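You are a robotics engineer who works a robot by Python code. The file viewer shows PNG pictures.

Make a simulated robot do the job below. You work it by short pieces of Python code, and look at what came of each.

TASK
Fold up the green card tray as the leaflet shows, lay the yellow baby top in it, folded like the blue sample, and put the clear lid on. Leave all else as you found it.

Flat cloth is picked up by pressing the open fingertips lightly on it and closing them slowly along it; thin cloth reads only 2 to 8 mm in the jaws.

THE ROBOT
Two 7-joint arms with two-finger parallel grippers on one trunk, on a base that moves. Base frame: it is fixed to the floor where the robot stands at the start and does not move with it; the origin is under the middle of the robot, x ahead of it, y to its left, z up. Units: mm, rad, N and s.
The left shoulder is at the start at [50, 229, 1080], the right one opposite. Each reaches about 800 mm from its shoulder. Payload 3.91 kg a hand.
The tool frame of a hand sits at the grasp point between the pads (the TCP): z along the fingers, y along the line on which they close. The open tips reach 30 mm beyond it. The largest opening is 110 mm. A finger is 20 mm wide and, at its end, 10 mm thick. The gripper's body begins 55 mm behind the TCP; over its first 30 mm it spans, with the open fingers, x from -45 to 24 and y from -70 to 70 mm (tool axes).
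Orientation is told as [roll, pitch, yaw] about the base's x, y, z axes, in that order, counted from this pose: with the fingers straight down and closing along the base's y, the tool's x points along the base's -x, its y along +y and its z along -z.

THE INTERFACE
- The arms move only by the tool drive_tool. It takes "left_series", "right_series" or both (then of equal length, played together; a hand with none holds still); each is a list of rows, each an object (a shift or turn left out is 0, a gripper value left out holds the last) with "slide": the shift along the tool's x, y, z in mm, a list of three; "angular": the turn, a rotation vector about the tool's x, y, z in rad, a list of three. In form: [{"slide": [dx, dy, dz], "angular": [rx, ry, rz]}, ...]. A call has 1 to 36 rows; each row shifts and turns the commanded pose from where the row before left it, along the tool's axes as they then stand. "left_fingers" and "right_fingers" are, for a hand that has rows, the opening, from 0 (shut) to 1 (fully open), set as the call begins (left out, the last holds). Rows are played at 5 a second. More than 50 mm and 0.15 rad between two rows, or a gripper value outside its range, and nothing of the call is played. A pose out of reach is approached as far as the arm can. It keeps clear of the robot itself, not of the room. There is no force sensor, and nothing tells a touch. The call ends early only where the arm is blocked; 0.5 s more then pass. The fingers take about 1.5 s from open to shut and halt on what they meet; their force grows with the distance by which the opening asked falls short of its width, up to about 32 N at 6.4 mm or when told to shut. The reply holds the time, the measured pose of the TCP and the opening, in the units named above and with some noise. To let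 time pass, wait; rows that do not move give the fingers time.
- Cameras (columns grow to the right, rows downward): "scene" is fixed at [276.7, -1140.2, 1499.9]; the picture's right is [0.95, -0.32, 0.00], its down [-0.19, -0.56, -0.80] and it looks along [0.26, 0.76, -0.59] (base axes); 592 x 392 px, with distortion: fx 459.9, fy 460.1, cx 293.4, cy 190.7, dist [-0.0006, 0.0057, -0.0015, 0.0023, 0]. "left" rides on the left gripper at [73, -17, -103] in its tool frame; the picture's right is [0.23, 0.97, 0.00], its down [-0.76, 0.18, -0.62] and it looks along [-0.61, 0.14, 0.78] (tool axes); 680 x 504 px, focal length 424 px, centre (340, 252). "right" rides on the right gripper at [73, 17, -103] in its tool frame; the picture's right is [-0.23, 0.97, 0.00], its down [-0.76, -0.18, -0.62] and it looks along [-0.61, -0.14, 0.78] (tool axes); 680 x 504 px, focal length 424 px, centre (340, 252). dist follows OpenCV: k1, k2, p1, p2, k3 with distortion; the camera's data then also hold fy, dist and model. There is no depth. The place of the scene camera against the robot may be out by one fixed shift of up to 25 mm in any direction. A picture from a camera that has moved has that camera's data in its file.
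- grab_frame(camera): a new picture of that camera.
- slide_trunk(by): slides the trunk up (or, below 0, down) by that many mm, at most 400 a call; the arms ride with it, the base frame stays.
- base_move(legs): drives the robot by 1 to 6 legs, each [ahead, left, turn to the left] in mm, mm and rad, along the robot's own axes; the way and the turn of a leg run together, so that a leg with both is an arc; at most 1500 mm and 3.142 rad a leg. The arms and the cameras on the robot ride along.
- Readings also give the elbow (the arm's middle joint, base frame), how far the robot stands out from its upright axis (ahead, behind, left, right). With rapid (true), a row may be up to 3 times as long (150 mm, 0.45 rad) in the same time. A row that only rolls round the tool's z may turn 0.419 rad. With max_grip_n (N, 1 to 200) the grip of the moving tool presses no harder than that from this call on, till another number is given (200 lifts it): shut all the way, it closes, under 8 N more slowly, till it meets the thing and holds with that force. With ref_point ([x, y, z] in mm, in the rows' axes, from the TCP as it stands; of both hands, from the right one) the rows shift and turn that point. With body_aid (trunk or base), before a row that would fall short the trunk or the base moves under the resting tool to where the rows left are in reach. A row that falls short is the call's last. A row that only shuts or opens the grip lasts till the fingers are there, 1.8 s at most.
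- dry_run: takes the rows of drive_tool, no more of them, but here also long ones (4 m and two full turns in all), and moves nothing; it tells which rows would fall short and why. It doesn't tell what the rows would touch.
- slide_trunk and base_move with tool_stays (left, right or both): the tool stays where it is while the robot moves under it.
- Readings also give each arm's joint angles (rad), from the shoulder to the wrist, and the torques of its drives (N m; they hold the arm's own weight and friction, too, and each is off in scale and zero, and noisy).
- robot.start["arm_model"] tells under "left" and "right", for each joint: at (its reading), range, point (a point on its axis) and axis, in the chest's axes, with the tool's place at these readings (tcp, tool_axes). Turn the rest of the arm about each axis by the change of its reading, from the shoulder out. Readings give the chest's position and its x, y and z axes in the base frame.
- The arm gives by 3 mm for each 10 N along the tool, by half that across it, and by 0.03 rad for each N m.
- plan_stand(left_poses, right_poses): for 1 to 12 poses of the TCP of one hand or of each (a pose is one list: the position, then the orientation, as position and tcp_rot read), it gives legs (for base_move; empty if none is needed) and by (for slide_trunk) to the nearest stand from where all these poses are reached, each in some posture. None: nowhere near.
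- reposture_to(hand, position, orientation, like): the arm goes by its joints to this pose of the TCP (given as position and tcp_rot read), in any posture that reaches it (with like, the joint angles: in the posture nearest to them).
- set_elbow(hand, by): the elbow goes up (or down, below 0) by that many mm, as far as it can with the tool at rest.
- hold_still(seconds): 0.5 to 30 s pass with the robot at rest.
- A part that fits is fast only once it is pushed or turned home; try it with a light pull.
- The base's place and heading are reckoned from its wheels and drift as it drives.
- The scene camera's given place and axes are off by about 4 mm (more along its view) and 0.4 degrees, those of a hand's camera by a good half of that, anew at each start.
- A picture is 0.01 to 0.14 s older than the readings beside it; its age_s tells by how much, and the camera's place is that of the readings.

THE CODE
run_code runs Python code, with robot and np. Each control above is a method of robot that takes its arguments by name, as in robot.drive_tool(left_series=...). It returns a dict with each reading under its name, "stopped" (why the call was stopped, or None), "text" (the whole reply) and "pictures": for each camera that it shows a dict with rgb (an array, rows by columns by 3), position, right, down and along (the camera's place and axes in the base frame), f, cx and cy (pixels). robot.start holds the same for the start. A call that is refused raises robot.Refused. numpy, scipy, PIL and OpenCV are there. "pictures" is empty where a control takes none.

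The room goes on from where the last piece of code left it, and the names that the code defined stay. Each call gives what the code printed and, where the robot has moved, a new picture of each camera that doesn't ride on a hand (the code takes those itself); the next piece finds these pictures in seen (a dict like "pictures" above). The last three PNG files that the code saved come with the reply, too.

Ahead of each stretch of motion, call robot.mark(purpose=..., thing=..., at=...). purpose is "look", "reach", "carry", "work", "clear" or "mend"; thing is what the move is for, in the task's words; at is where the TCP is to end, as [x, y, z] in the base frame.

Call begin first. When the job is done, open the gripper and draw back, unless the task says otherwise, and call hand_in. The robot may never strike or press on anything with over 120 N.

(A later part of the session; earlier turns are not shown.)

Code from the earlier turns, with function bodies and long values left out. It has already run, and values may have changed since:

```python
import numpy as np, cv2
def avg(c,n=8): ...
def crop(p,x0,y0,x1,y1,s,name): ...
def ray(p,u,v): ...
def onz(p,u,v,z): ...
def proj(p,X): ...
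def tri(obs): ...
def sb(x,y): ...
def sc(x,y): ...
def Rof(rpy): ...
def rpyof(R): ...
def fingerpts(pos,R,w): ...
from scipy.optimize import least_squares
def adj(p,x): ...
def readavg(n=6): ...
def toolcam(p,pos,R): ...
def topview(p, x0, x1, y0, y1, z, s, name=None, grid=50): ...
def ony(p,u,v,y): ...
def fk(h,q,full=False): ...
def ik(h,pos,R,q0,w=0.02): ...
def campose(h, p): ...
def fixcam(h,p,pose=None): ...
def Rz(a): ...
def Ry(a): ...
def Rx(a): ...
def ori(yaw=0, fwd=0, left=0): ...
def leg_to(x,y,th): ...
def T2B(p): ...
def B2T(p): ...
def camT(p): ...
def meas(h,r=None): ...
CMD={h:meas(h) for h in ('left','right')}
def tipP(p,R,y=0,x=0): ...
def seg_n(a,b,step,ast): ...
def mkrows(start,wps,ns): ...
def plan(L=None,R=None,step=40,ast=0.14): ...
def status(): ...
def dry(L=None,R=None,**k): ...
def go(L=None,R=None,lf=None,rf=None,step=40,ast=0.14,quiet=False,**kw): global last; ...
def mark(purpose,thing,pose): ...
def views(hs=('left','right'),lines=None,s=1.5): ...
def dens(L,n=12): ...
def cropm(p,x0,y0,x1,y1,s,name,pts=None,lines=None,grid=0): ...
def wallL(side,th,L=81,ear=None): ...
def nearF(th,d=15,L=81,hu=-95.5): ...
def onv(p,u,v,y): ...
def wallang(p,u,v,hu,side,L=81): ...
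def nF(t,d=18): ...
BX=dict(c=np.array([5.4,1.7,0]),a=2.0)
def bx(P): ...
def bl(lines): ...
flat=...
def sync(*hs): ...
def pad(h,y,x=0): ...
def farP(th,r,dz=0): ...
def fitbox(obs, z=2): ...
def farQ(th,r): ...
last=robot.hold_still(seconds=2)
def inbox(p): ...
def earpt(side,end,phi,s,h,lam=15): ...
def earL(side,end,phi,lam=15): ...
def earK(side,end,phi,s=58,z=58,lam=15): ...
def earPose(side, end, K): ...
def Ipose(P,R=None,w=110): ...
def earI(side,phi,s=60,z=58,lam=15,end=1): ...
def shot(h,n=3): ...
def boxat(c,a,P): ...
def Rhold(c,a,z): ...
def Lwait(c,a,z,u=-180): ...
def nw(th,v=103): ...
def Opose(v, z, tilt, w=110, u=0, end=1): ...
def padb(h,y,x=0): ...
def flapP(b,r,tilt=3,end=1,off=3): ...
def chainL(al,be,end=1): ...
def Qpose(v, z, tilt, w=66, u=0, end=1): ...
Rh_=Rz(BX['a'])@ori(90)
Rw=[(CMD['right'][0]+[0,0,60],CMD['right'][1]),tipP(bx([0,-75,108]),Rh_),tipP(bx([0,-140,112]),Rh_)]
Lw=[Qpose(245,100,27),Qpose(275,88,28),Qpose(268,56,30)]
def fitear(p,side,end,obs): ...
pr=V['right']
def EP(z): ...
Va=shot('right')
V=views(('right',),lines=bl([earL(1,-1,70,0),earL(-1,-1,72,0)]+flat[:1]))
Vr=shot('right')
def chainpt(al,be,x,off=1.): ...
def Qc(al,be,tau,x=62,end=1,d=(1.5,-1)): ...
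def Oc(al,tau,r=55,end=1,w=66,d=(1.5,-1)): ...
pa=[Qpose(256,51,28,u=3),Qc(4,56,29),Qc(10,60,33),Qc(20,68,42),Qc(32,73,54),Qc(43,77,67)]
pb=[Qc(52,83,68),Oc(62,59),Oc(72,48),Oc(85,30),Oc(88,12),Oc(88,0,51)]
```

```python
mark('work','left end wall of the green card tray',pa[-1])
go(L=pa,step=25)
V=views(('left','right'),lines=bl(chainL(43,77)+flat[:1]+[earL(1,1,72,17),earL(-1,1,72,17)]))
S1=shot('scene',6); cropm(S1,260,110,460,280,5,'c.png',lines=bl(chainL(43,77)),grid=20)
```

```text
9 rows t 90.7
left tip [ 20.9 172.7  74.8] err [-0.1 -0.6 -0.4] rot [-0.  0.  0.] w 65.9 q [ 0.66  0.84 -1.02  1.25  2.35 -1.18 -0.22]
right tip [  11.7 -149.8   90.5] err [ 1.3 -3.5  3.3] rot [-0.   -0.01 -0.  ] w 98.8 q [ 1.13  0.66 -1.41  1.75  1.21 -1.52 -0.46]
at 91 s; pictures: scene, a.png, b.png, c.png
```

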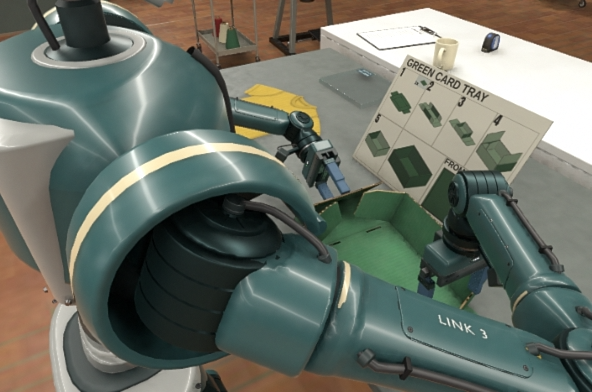

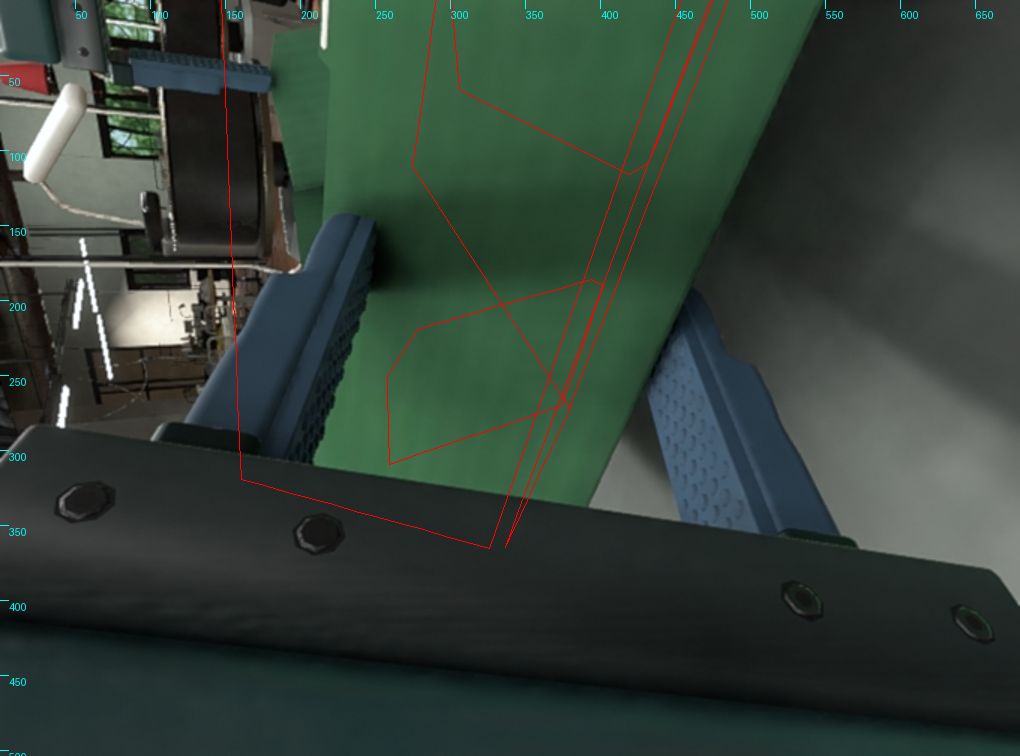

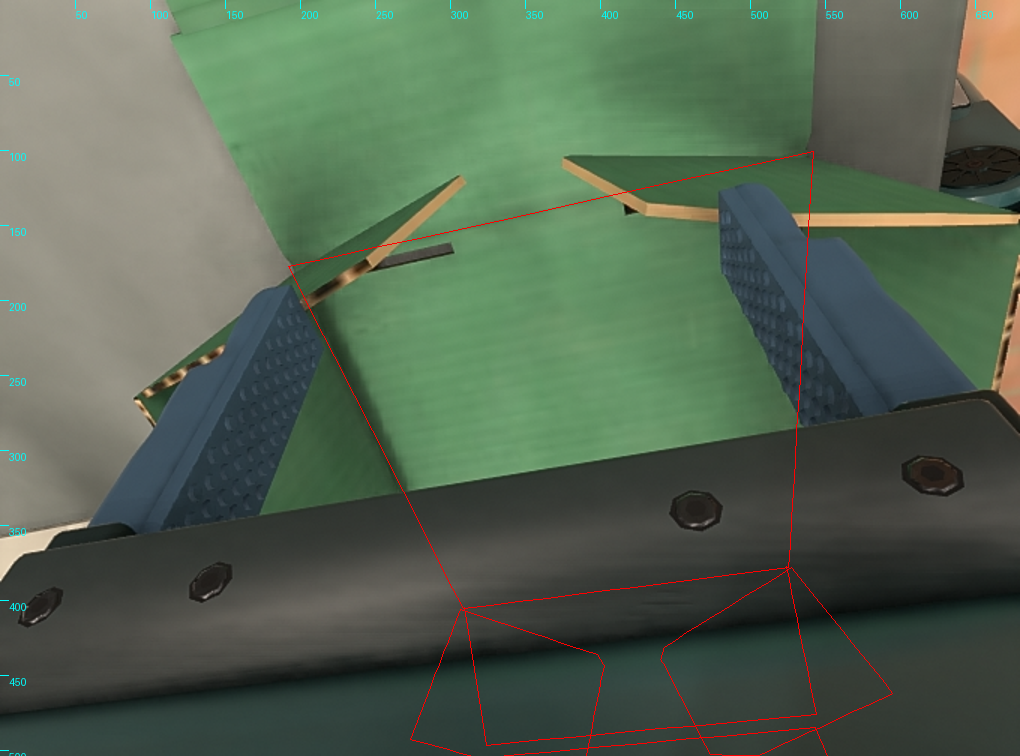

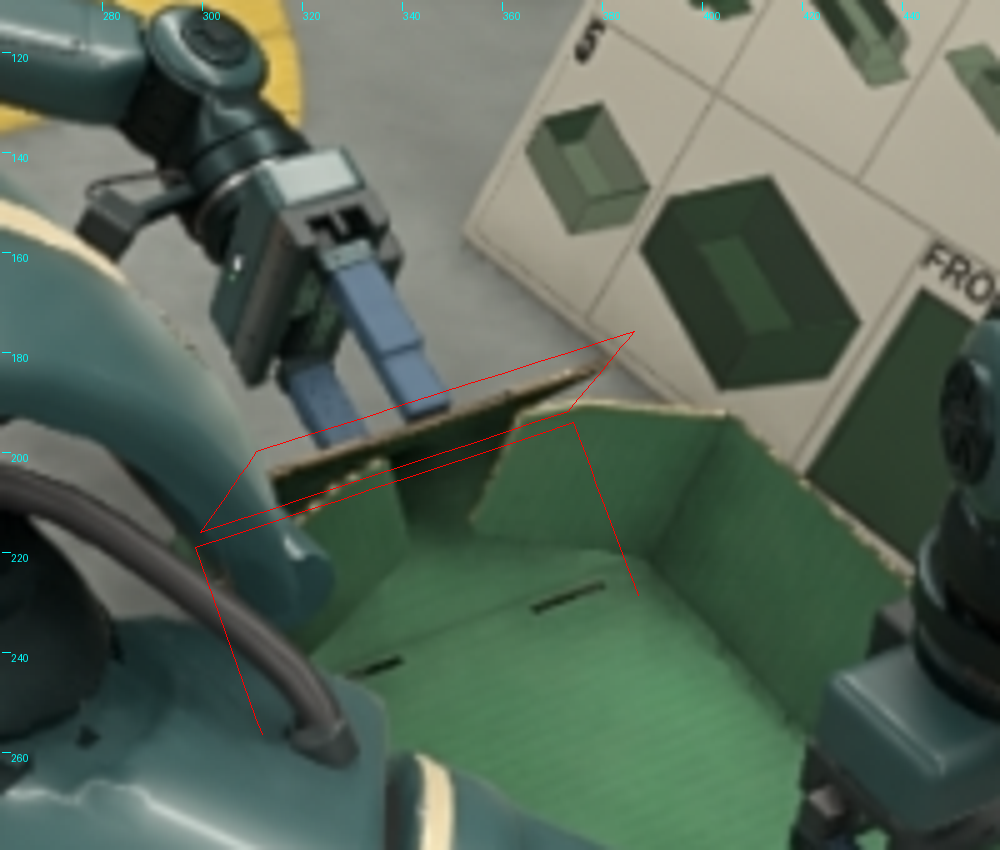

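```python
def ray2d(q,u,v,u0):
    o,d=ray(q,u,v); return o+d*(u0-o[0])/d[0]
def linefit(q,pix):
    # plane through camera containing a line parallel to u -> 2D ray in (v,z)
    ds=[ray(q,a,b)[1][1:] for a,b in pix]; ds=[d/np.linalg.norm(d) for d in ds]
    return q['position'][1:],ds
q=inbox(V['left'])
print(linefit(q,[(543,0),(465,175),(390,338)]),linefit(q,[(219,45),(215,145)]))
def circ(o,d,c,r):
    oo=o-c; b=oo@d; t=-b-np.sqrt(b*b-(oo@oo-r*r)); t2=-b+np.sqrt(b*b-(oo@oo-r*r)); return o+t*d,o+t2*d
o,ds=linefit(q,[(465,175)]); F=circ(o,ds[0],np.array([123,1.]),85.5)[0]; print('fold',F,np.degrees(np.arctan2(F[1]-1,F[0]-123)))
o,ds=linefit(q,[(217,95)]); print('edge',circ(o,ds[0],F,84))
print(padb('left',33),padb('left',-33))
def sc5(x,y): return 260+(x+.5)/5-.5,110+(y+.5)/5-.5
fitear(S1,1,1,[(0,80,*sc5(728,413)),(71,74,*sc5(570,402)),(92,63,*sc5(518,415)),(92,8,*sc5(472,520))])
print(ray2d(inbox(S1),*sc5(272,472),-91),ray2d(inbox(S1),*sc5(598,371),91))
cropm(S1,295,170,415,255,10,'a.png',grid=10)
```

```text
(array([287.56, 142.39]), [array([-0.69, -0.72]), array([-0.69, -0.73]), array([-0.68, -0.73])]) (array([287.56, 142.39]), [array([-0.98, -0.19]), array([-0.98, -0.2 ])])
fold [196.1   45.34] 31.23880296994684
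edge (array([213.19, 127.58]), array([148.83, 114.77]))
[  2.9 186.8  44.4] [  3.  161.3 105.2]
ear 1 1 [61.68 24.32] [-0.5  7.2  0.6  1.1  0.  -0.3 -1.4 -0.3] [ 71.52 154.18  94.17]
[-91.   131.99 132.44] [ 91.   164.27 100.9 ]
at 91 s; pictures: a.png
```

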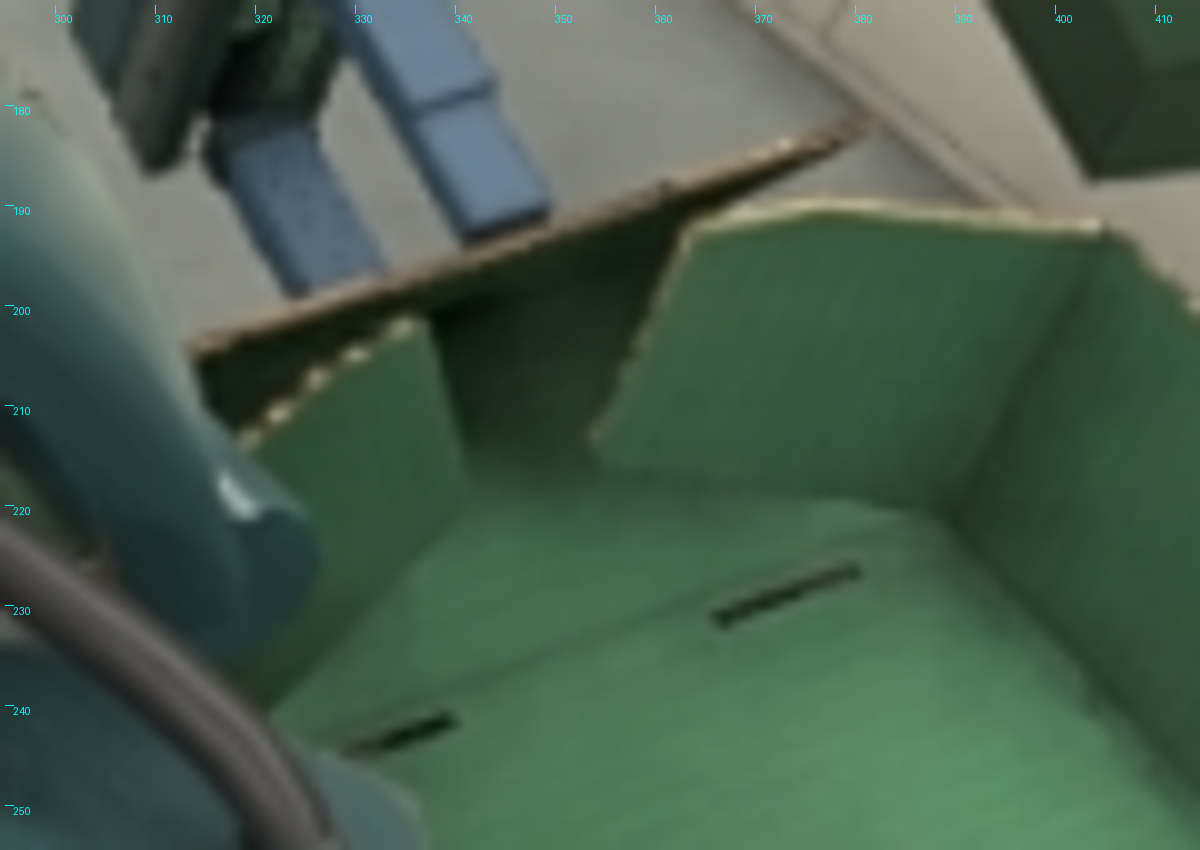

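```python
def EP(z,v=-145): return tipP(bx([3,v,z-0.8]),Rh_)
Lw=[Opose(181,42,67,w=66,u=3),Opose(174,40.5,67,w=66,u=3),Oc(45,66,r=60),Oc(53,64,r=57)]
mark('mend','left end wall of the green card tray',Lw[-1])
go(L=Lw,R=[EP(88,-130),EP(87.5,-116),EP(86,-104),EP(85,-93)],rf=94,step=16)
V=views(('left','right'),lines=bl(chainL(53,83)+flat[:1]+[earL(1,-1,110,14),earL(-1,-1,110,14)]))
S1=shot('scene',6); cropm(S1,260,110,510,330,5,'c.png',lines=bl(chainL(53,83)+flat[:1]),grid=20)
```

```text
4 rows t 91.9
left tip [ 18.  140.6  74.3] err [-1.9 -3.1 -0.3] rot [-0.  0.  0.] w 65.9 q [ 0.68  0.82 -1.06  1.34  2.26 -1.08 -0.12]
right tip [ 12.8 -94.   88.3] err [0.7 0.1 4.1] rot [ 0.01 -0.01 -0.  ] w 93.0 q [ 1.13  0.51 -1.42  1.68  1.18 -1.54 -0.39]
at 92 s; pictures: scene, a.png, b.png, c.png
```

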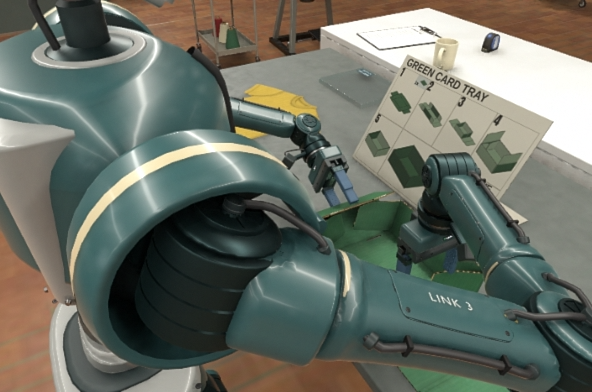

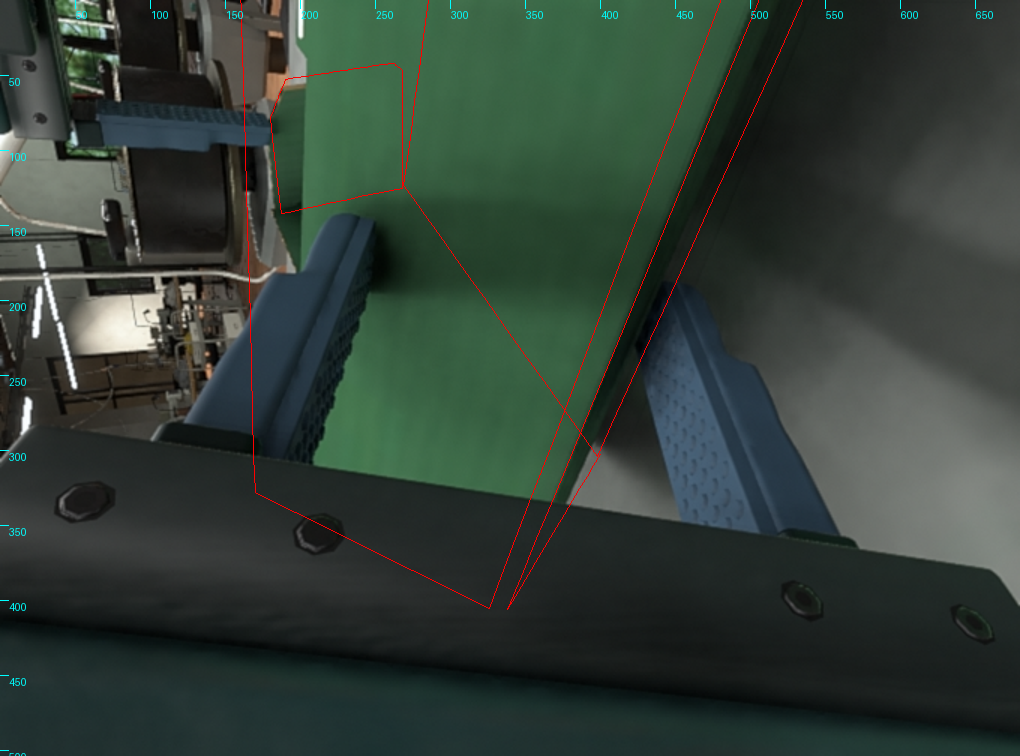

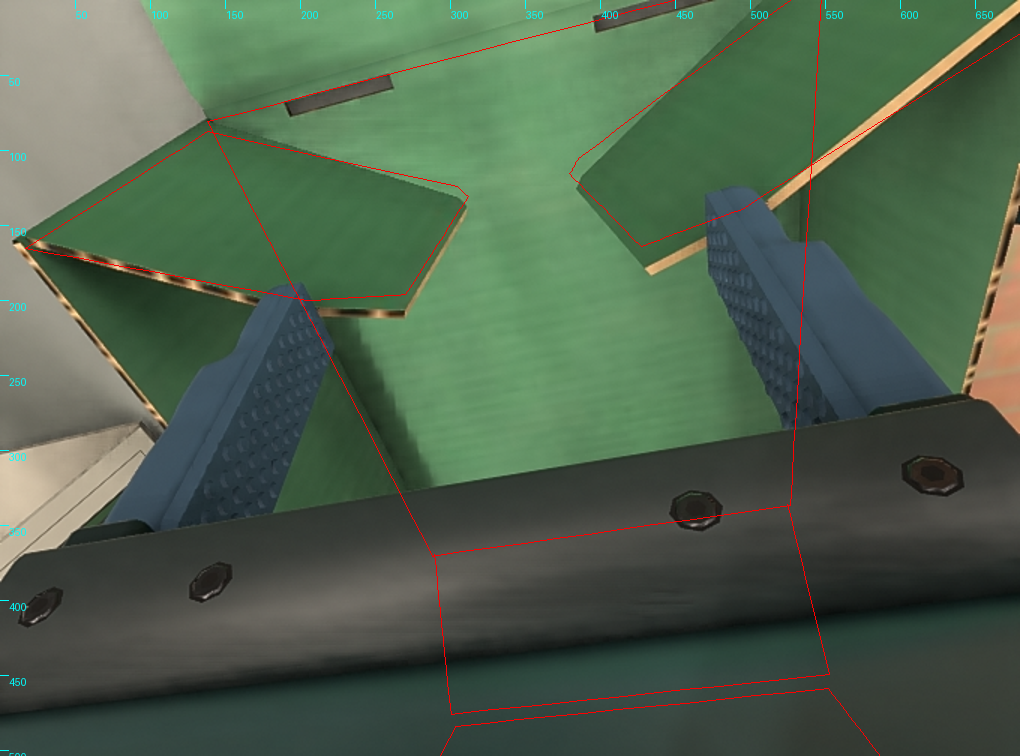

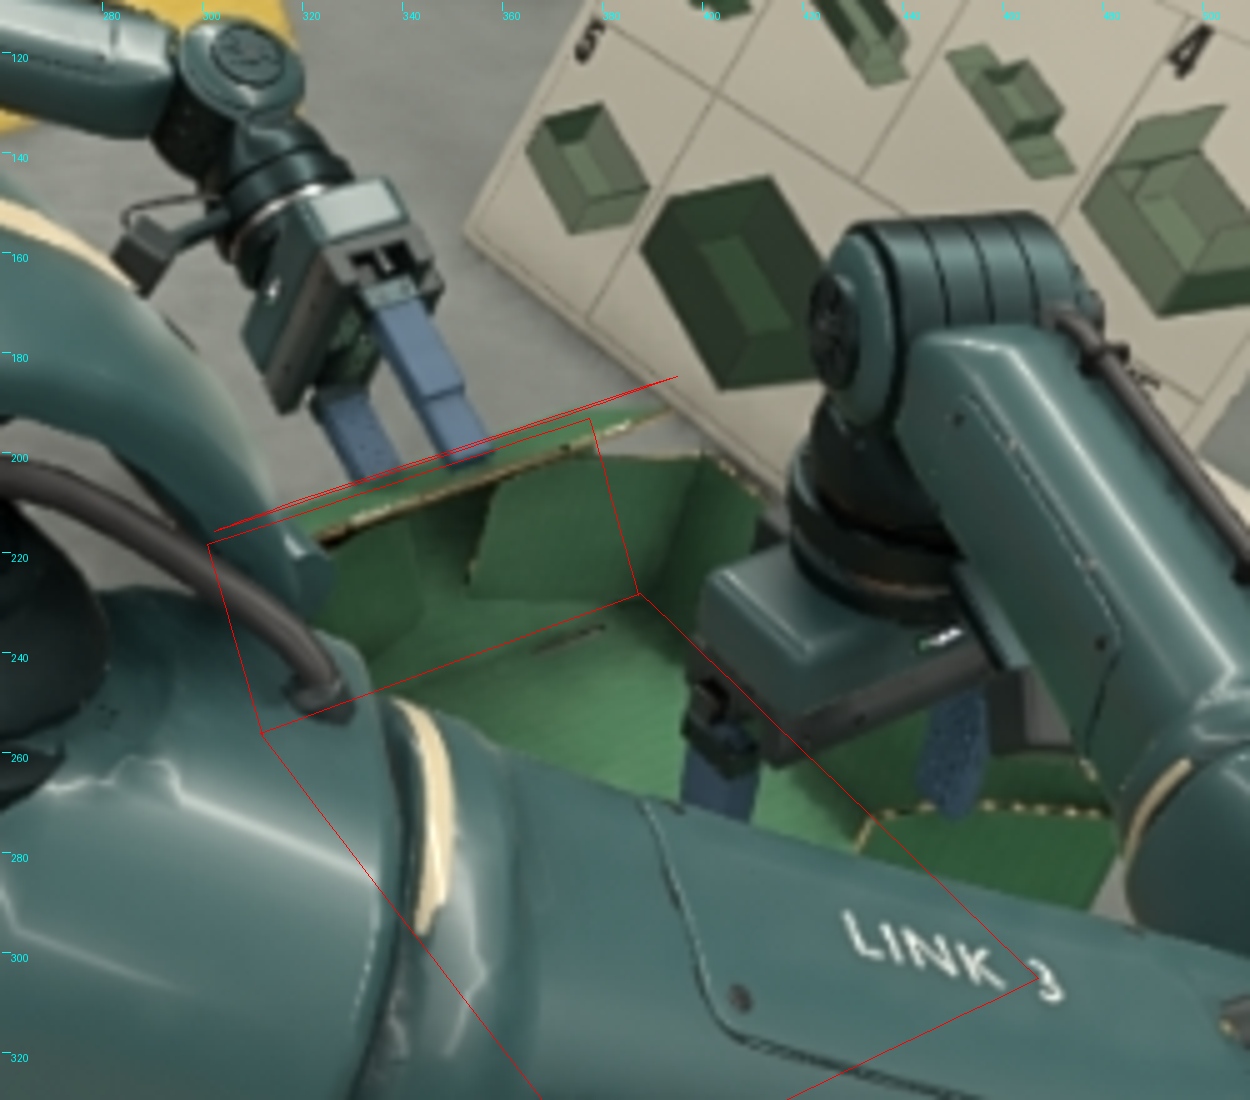

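```python
BX['c']=BX['c']+[0,-2,0]
Oc.__defaults__=(55,1,66,(2.5,-0.5))
go(L=[Oc(58,60)],R=[EP(78.5,-91.5)],rf=70,step=9,quiet=True)
go(L=[Oc(66,52)],R=[EP(69.5,-91.5)],rf=47,step=9)
V=views(('left','right'),lines=bl(chainL(66,85)+flat[:1]+[earL(1,-1,115,0),earL(-1,-1,115,0)]))
S1=shot('scene',6); cropm(S1,290,140,510,330,6,'c.png',lines=bl(flat[:1]),grid=20)
```

```text
2 rows t 93.6
left tip [ 20.  123.1  76.1] err [ 0.6 -1.9 -0.3] rot [-0. -0.  0.] w 66.0 q [ 0.8   0.84 -1.18  1.5   2.02 -0.97  0.17]
right tip [ 13.6 -97.4  75.1] err [ 1.1 -2.6  6.4] rot [ 0.   -0.02 -0.  ] w 46.3 q [ 1.11  0.51 -1.43  1.66  1.15 -1.51 -0.39]
at 94 s; pictures: scene, a.png, b.png, c.png
```

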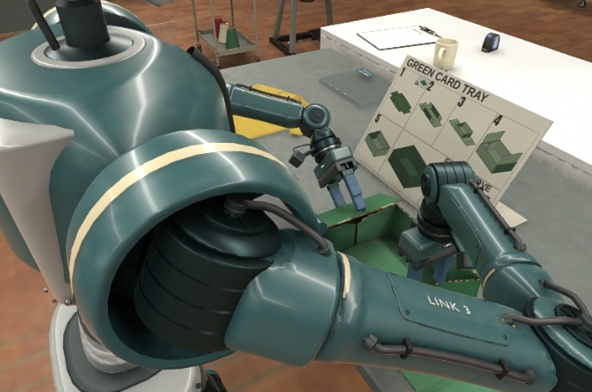

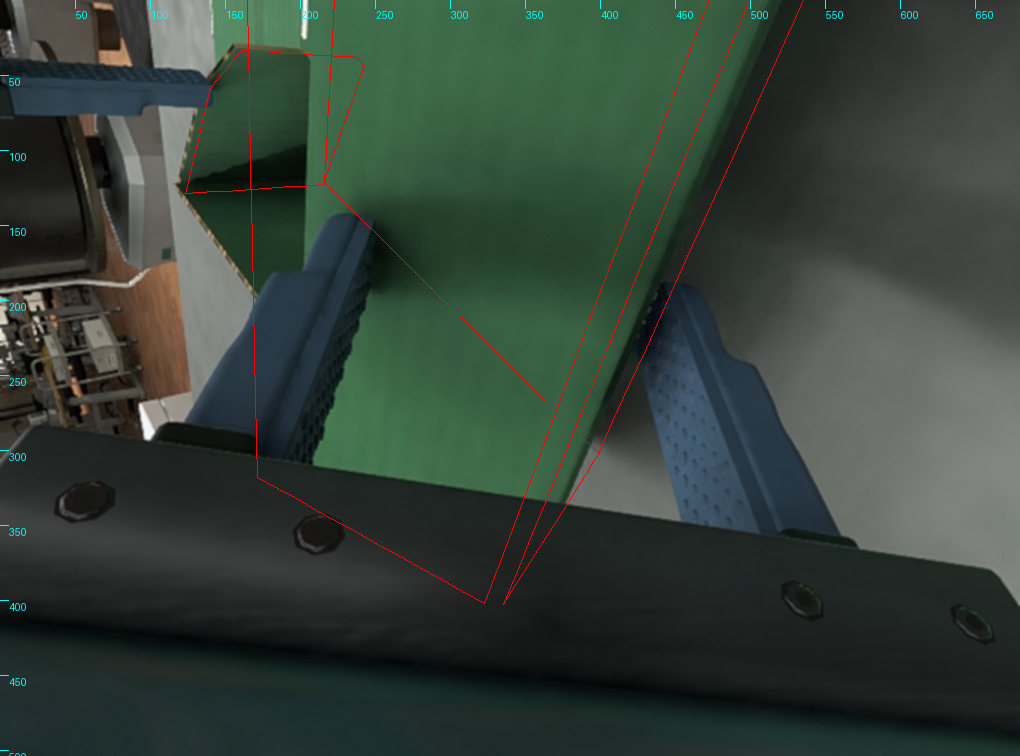

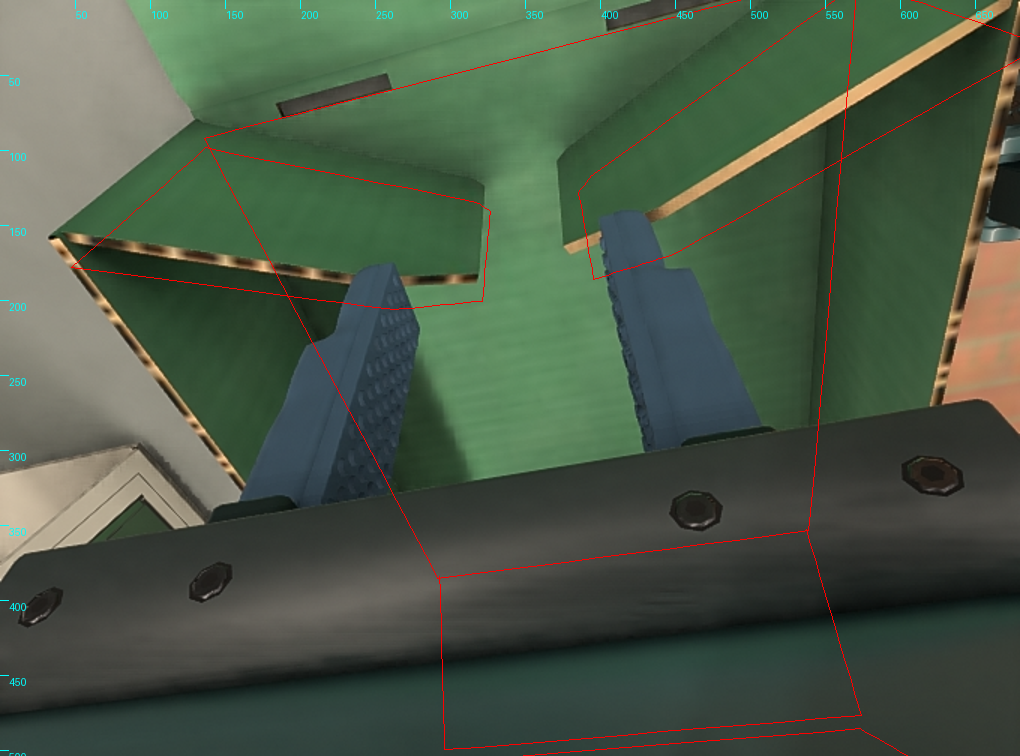

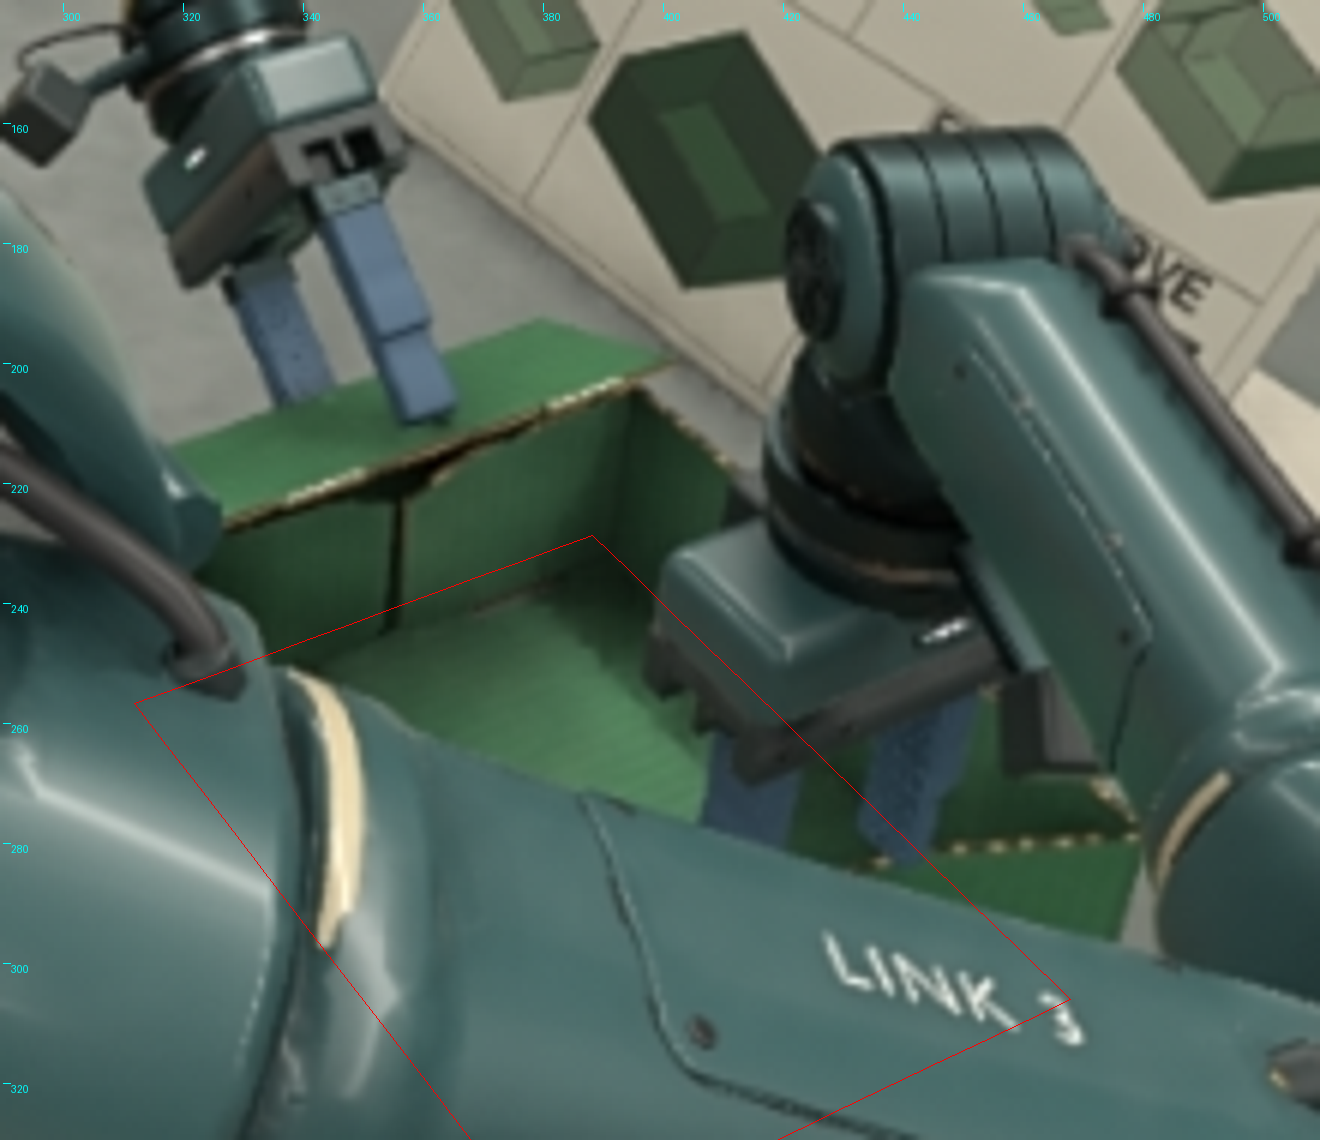

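```python
pr=V['right']
fitbox([(pr,186,73.5,(69.7,-116.5)),(pr,259.5,54.5,(33.3,-116.5)),(pr,405,13,(-33.3,-116.5))])
print(onz(inbox(pr),537,285,2),onz(inbox(pr),551,85,2))
print(padb('left',33))
BX['a']=(BX['a']-1.92)/2
Oc.__defaults__=(55,1,66,(2.0,0))
Lw=[Oc(76,41),Oc(84,28),Oc(87,14),Oc(88,2,52)]
mark('work','left inner wall of the green card tray',Lw[-1])
go(L=Lw,step=20)
print(padb('left',33),padb('left',-33))
V=views(('left','right'),lines=bl(chainL(88,118)+flat[:1]))
S1=shot('scene',6); cropm(S1,290,140,510,330,6,'c.png',grid=20)
```

```text
box [ 11.62 -12.66] -1.06 res [[0.5, 0.2], [0.1, -0.3], [-0.7, 0.1]]
[-92.05  59.89   2.  ] [-93.77 -70.8    2.  ]
[  6.2 156.2  50. ]
8 rows t 95.6
left tip [14.5 79.7 53.9] err [-2.5 -2.3 -0.2] rot [-0.  0. -0.] w 65.9 q [ 1.22  0.46 -1.63  1.59  1.27 -1.34  1.13]
right tip [ 13.8 -97.3  75.1] err [ 1.1 -2.5  6.4] rot [ 0.   -0.02 -0.  ] w 46.3 q [ 1.11  0.51 -1.43  1.67  1.15 -1.51 -0.39]
[  0.5 125.4  52.7] [ 0.4 59.4 55.1]
at 96 s; pictures: scene, a.png, b.png, c.png
```

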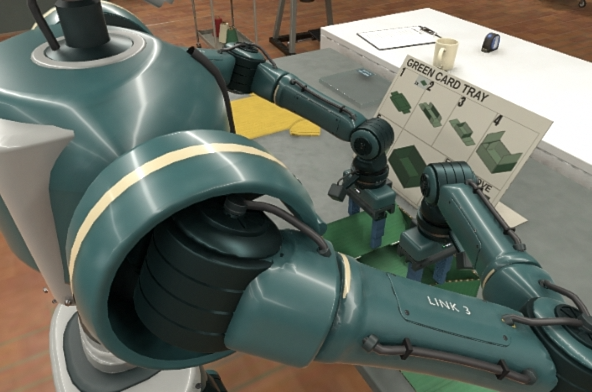

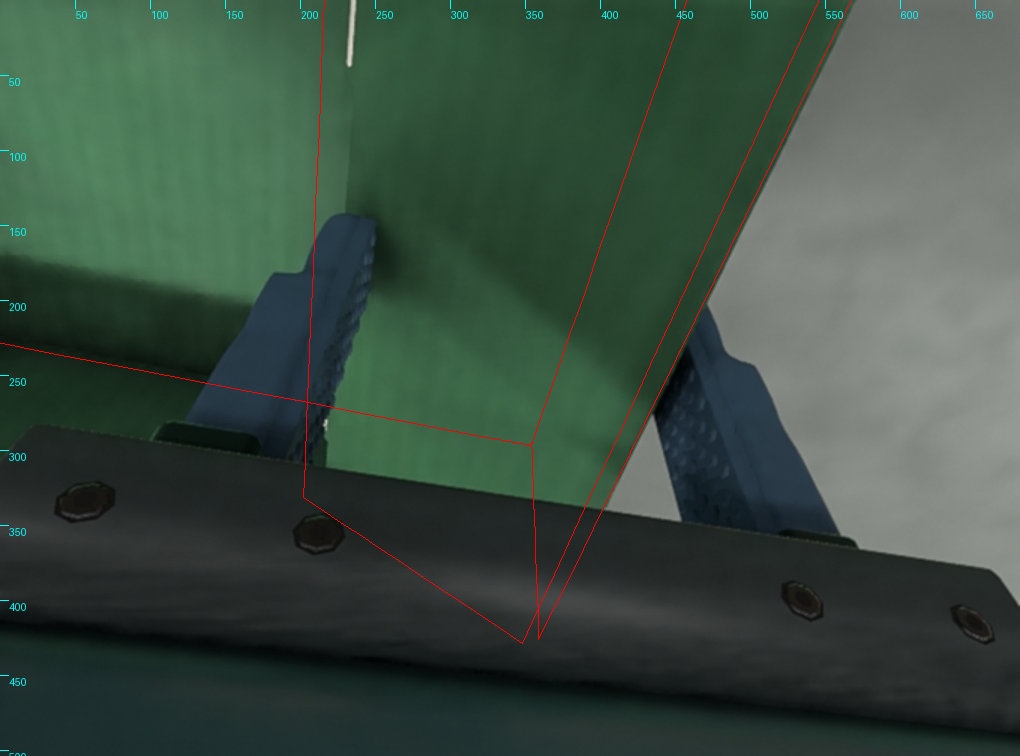

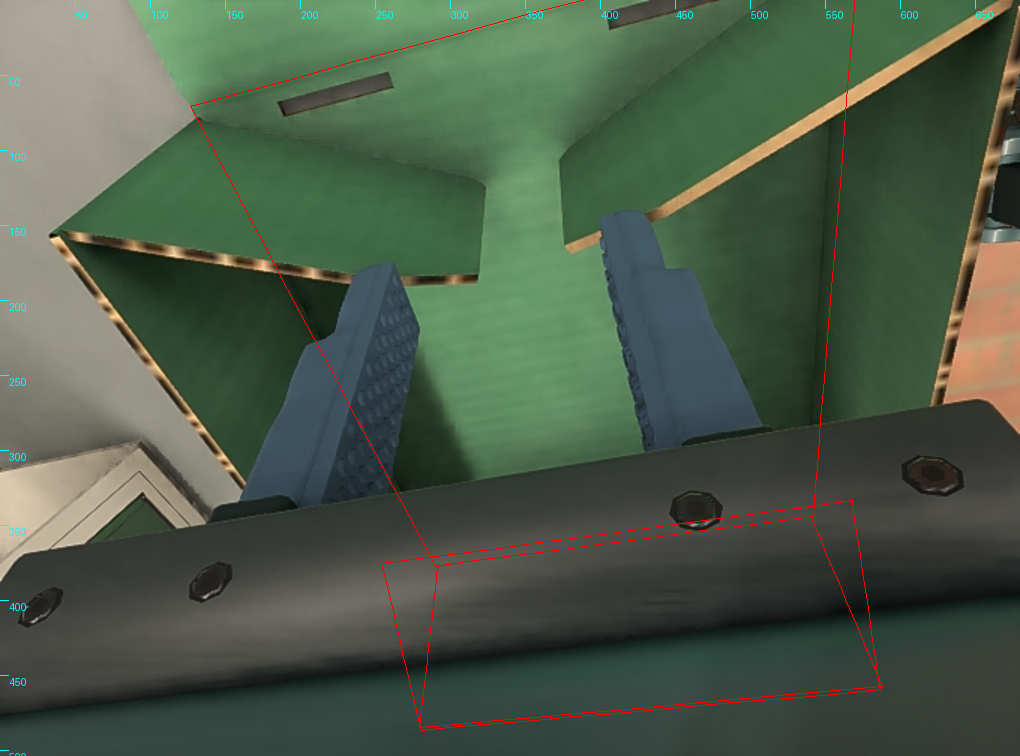

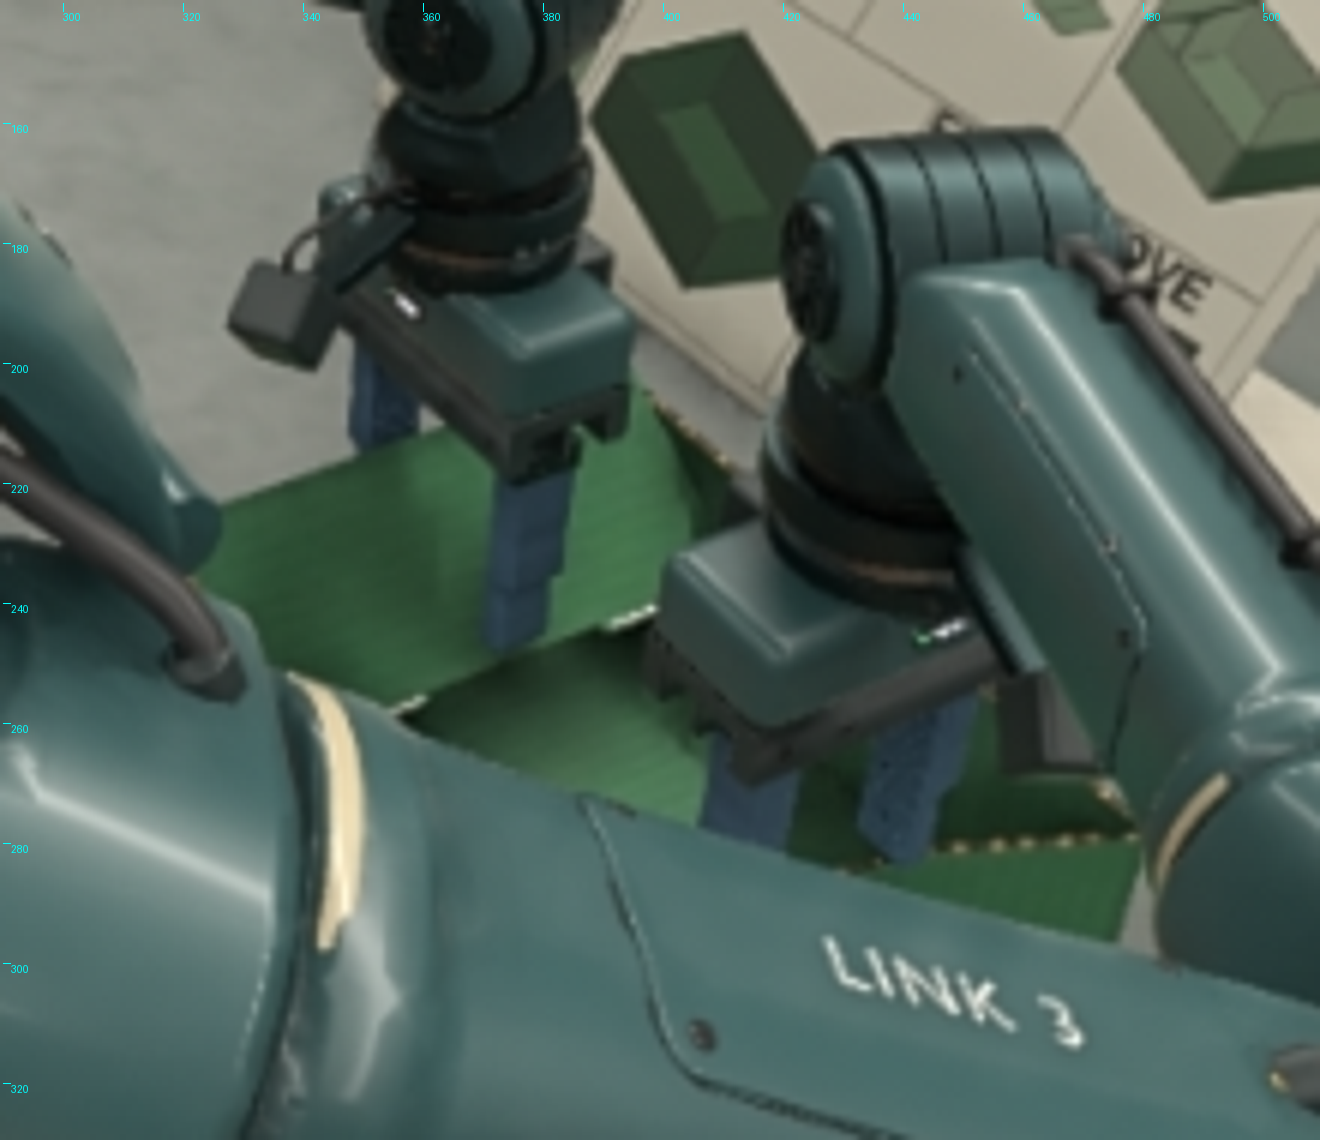

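```python
R0_=Rz(BX['a'])@ori(0)
def PC(vc,z,end=1,off=2.2): return tipP(bx([2.5,end*(vc+off),z]),R0_)
mark('work','left inner wall of the green card tray',PC(119.7,24))
go(L=[PC(97.5,44)],step=12,quiet=True)
go(L=[PC(109,31)],lf=44,step=20,quiet=True); print(padb('left',22),padb('left',-22))
Va=shot('left'); cropm(Va,0,0,680,504,1.5,'b.png',grid=50)
go(L=[PC(117,25)],lf=22,step=20); print(padb('left',11),padb('left',-11))
V=views(('left',),lines=bl(chainL(88,170)+flat[:1]))
S1=shot('scene',6); cropm(S1,290,140,510,330,6,'c.png',grid=20)
```

```text
[ -0.  131.6  28.8] [ 0.1 87.6 28.8]
1 rows t 97.7
left tip [ 15.9 103.   25.2] err [-1.3 -3.3  0.2] rot [-0.   -0.   -0.01] w 24.2 q [ 1.18  0.48 -1.66  1.56  1.22 -1.3   1.1 ]
right tip [ 13.3 -95.9  75.8] err [ 0.7 -1.3  7.1] rot [ 0.01 -0.02  0.  ] w 45.9 q [ 1.11  0.51 -1.43  1.67  1.15 -1.51 -0.39]
[  1.3 126.7  25.2] [  1.3 104.7  25.2]
at 98 s; pictures: scene, b.png, a.png, c.png
```

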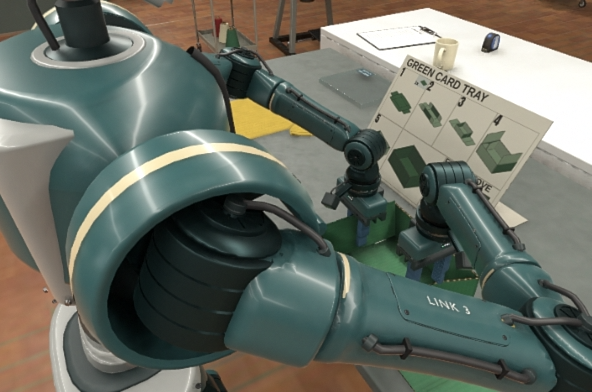

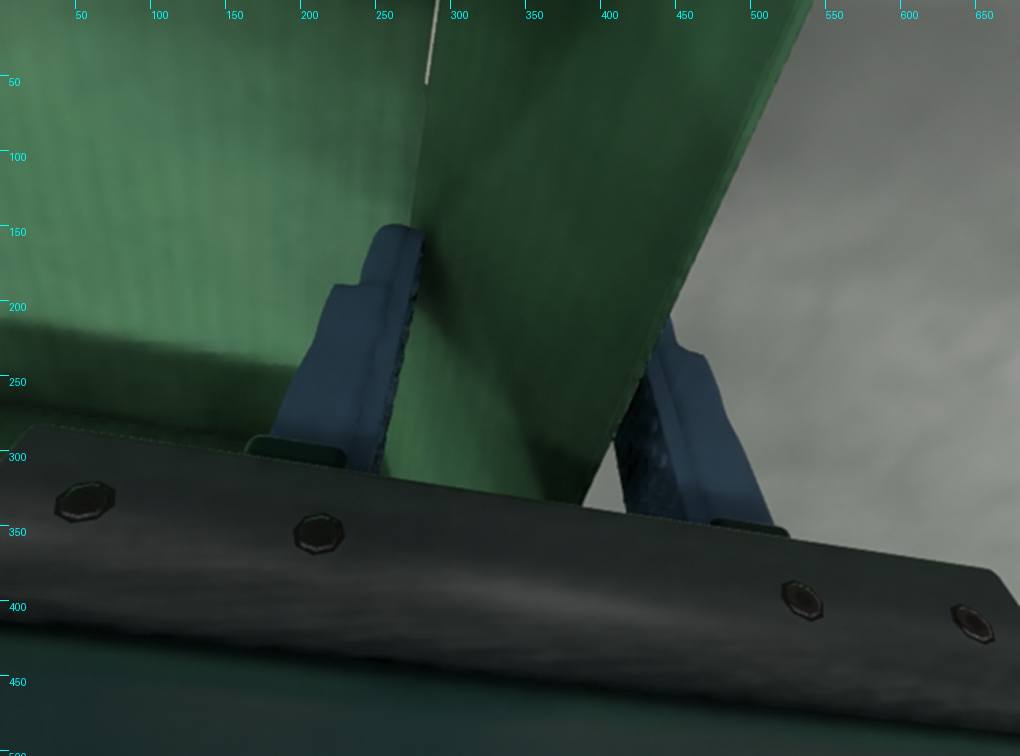

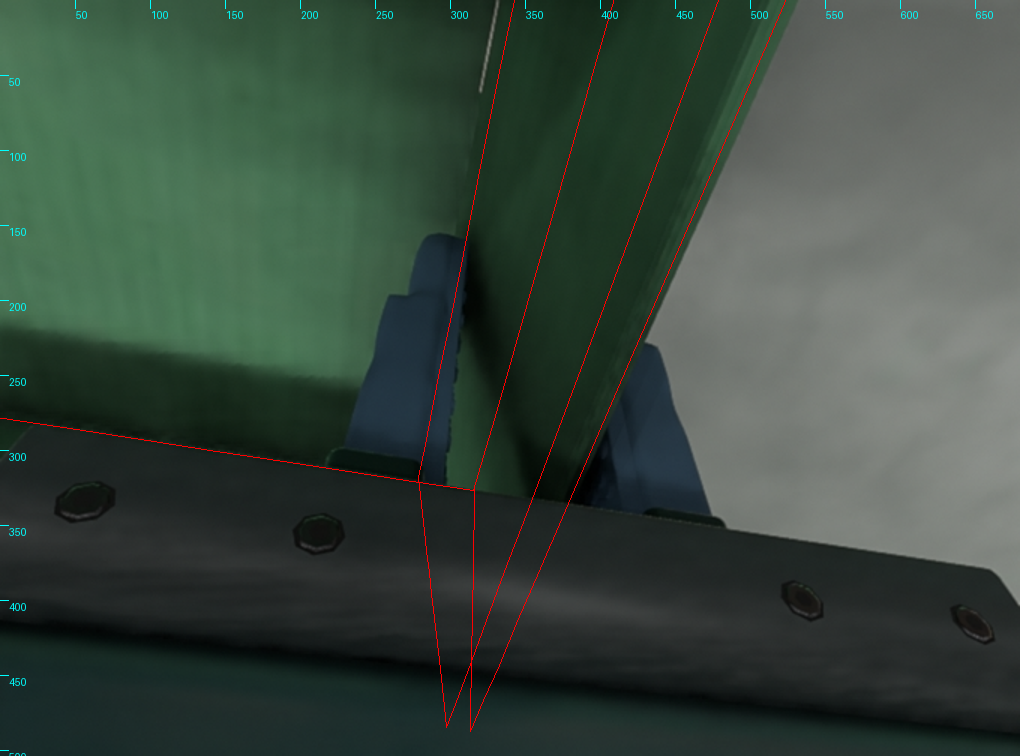

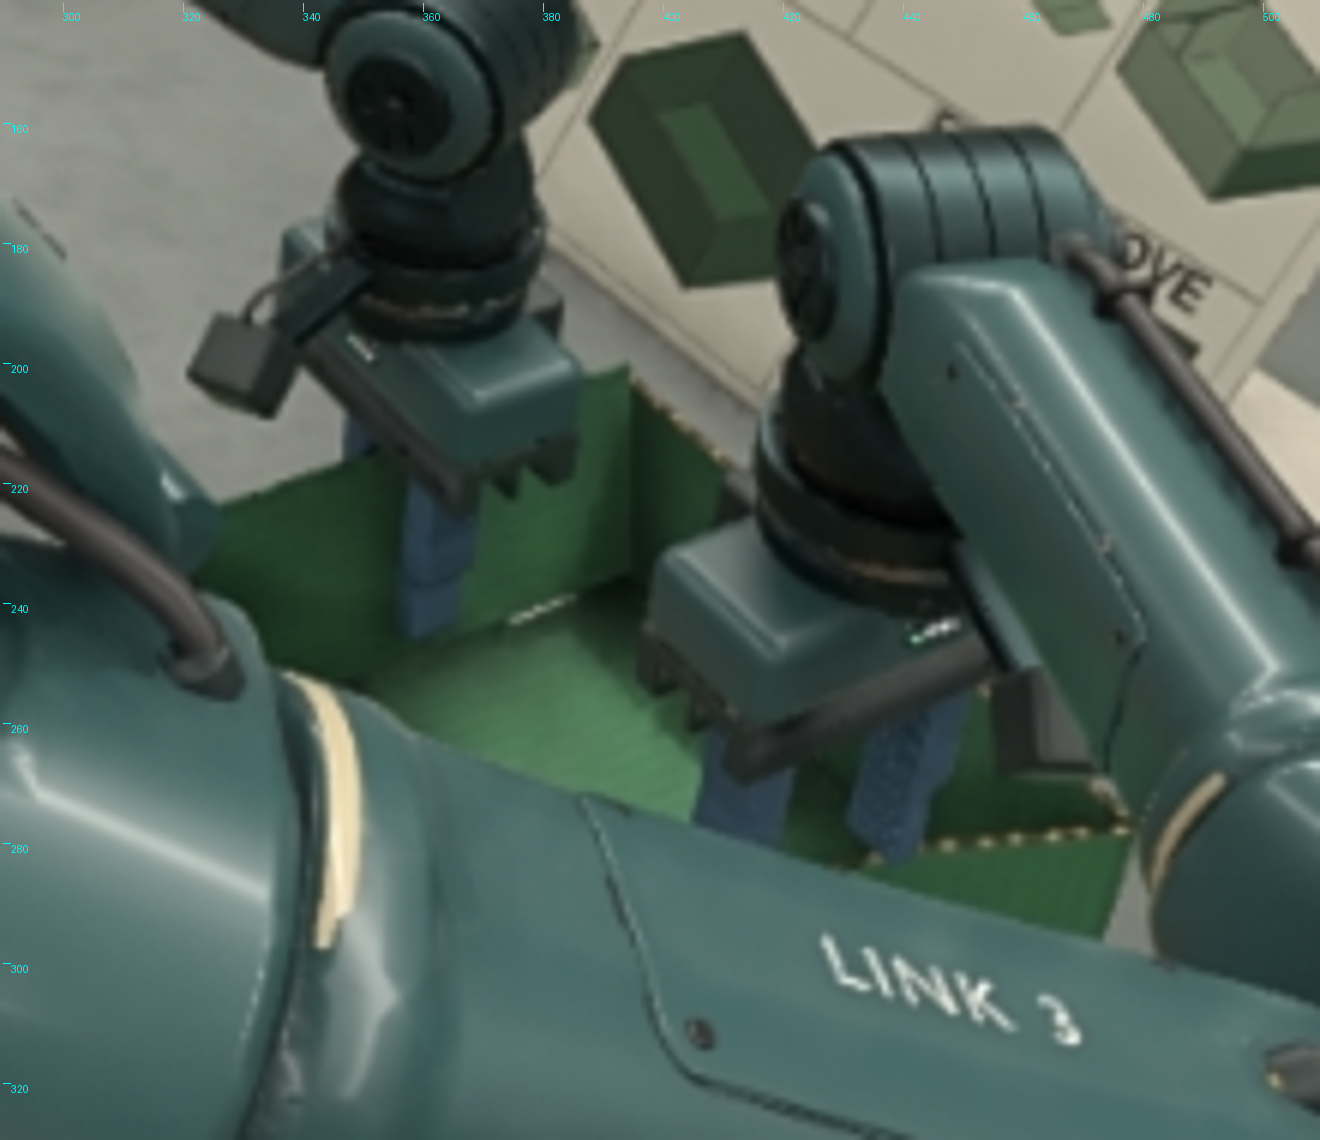

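```python
go(L=[PC(120,24.5),PC(120,24.5)],lf=0,step=20); print(padb('left',4),padb('left',-4),last['text'])
V=views(('left',),lines=bl(flat[:1]))
S1=shot('scene',10); cropm(S1,315,175,435,275,11,'c.png',grid=20)
```

```text
2 rows t 99.4
left tip [ 16.8 110.8  24.1] err [-0.5  1.5 -0.4] rot [-0.01  0.   -0.  ] w 11.6 q [ 1.18  0.5  -1.66  1.56  1.22 -1.3   1.09]
right tip [ 13.3 -95.9  75.8] err [ 0.7 -1.3  7.1] rot [ 0.01 -0.02  0.  ] w 45.5 q [ 1.11  0.51 -1.43  1.67  1.15 -1.51 -0.39]
[  2.  127.6  24.1] [  2.  119.6  24.1] t: 99.4
left_position: [654.9, -475.8, 874.1]
left_tcp_rot: [-0.006, 0.001, 0.141]
left_grip_width: 11.6
left_joint angles: [1.18, 0.501, -1.656, 1.56, 1.222, -1.299, 1.089]
left_joint torques: [13.87, -0.53, 6.08, -0.61, 0.11, 0.27, -0.07]
left_elbow: [470.5, -252.3, 1150.6]
right_position: [685.9, -680.5, 925.8]
right_tcp_rot: [-0.02, -0.006, 1.71]
right_grip_width: 45.5
right_joint angles: [1.11, 0.506, -1.428, 1.67, 1.15, -1.51, -0.389]
right_joint torques: [6.26, 3.17, 0.9, 1.16, 0.4, -0.4, 0.01]
right_elbow: [593.2, -968.4, 1133.1]
left joints allow a turn about the tool's z of: [4.189, -2.618]
trunk travel left (down, up): [-479.0, 24.0]
robot x, y, heading: [230.7, -665.5, 0.177]
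stands out: [502.0, 295.0, 424.0, 425.0]
chest position: [227.7, -662.3, 1258.6]
chest axes: [[0.9848, 0.1735, 0.0012], [-0.1735, 0.9848, -0.0004], [-0.0012, 0.0002, 1.0]]
at 100 s; pictures: scene, a.png, c.png
```

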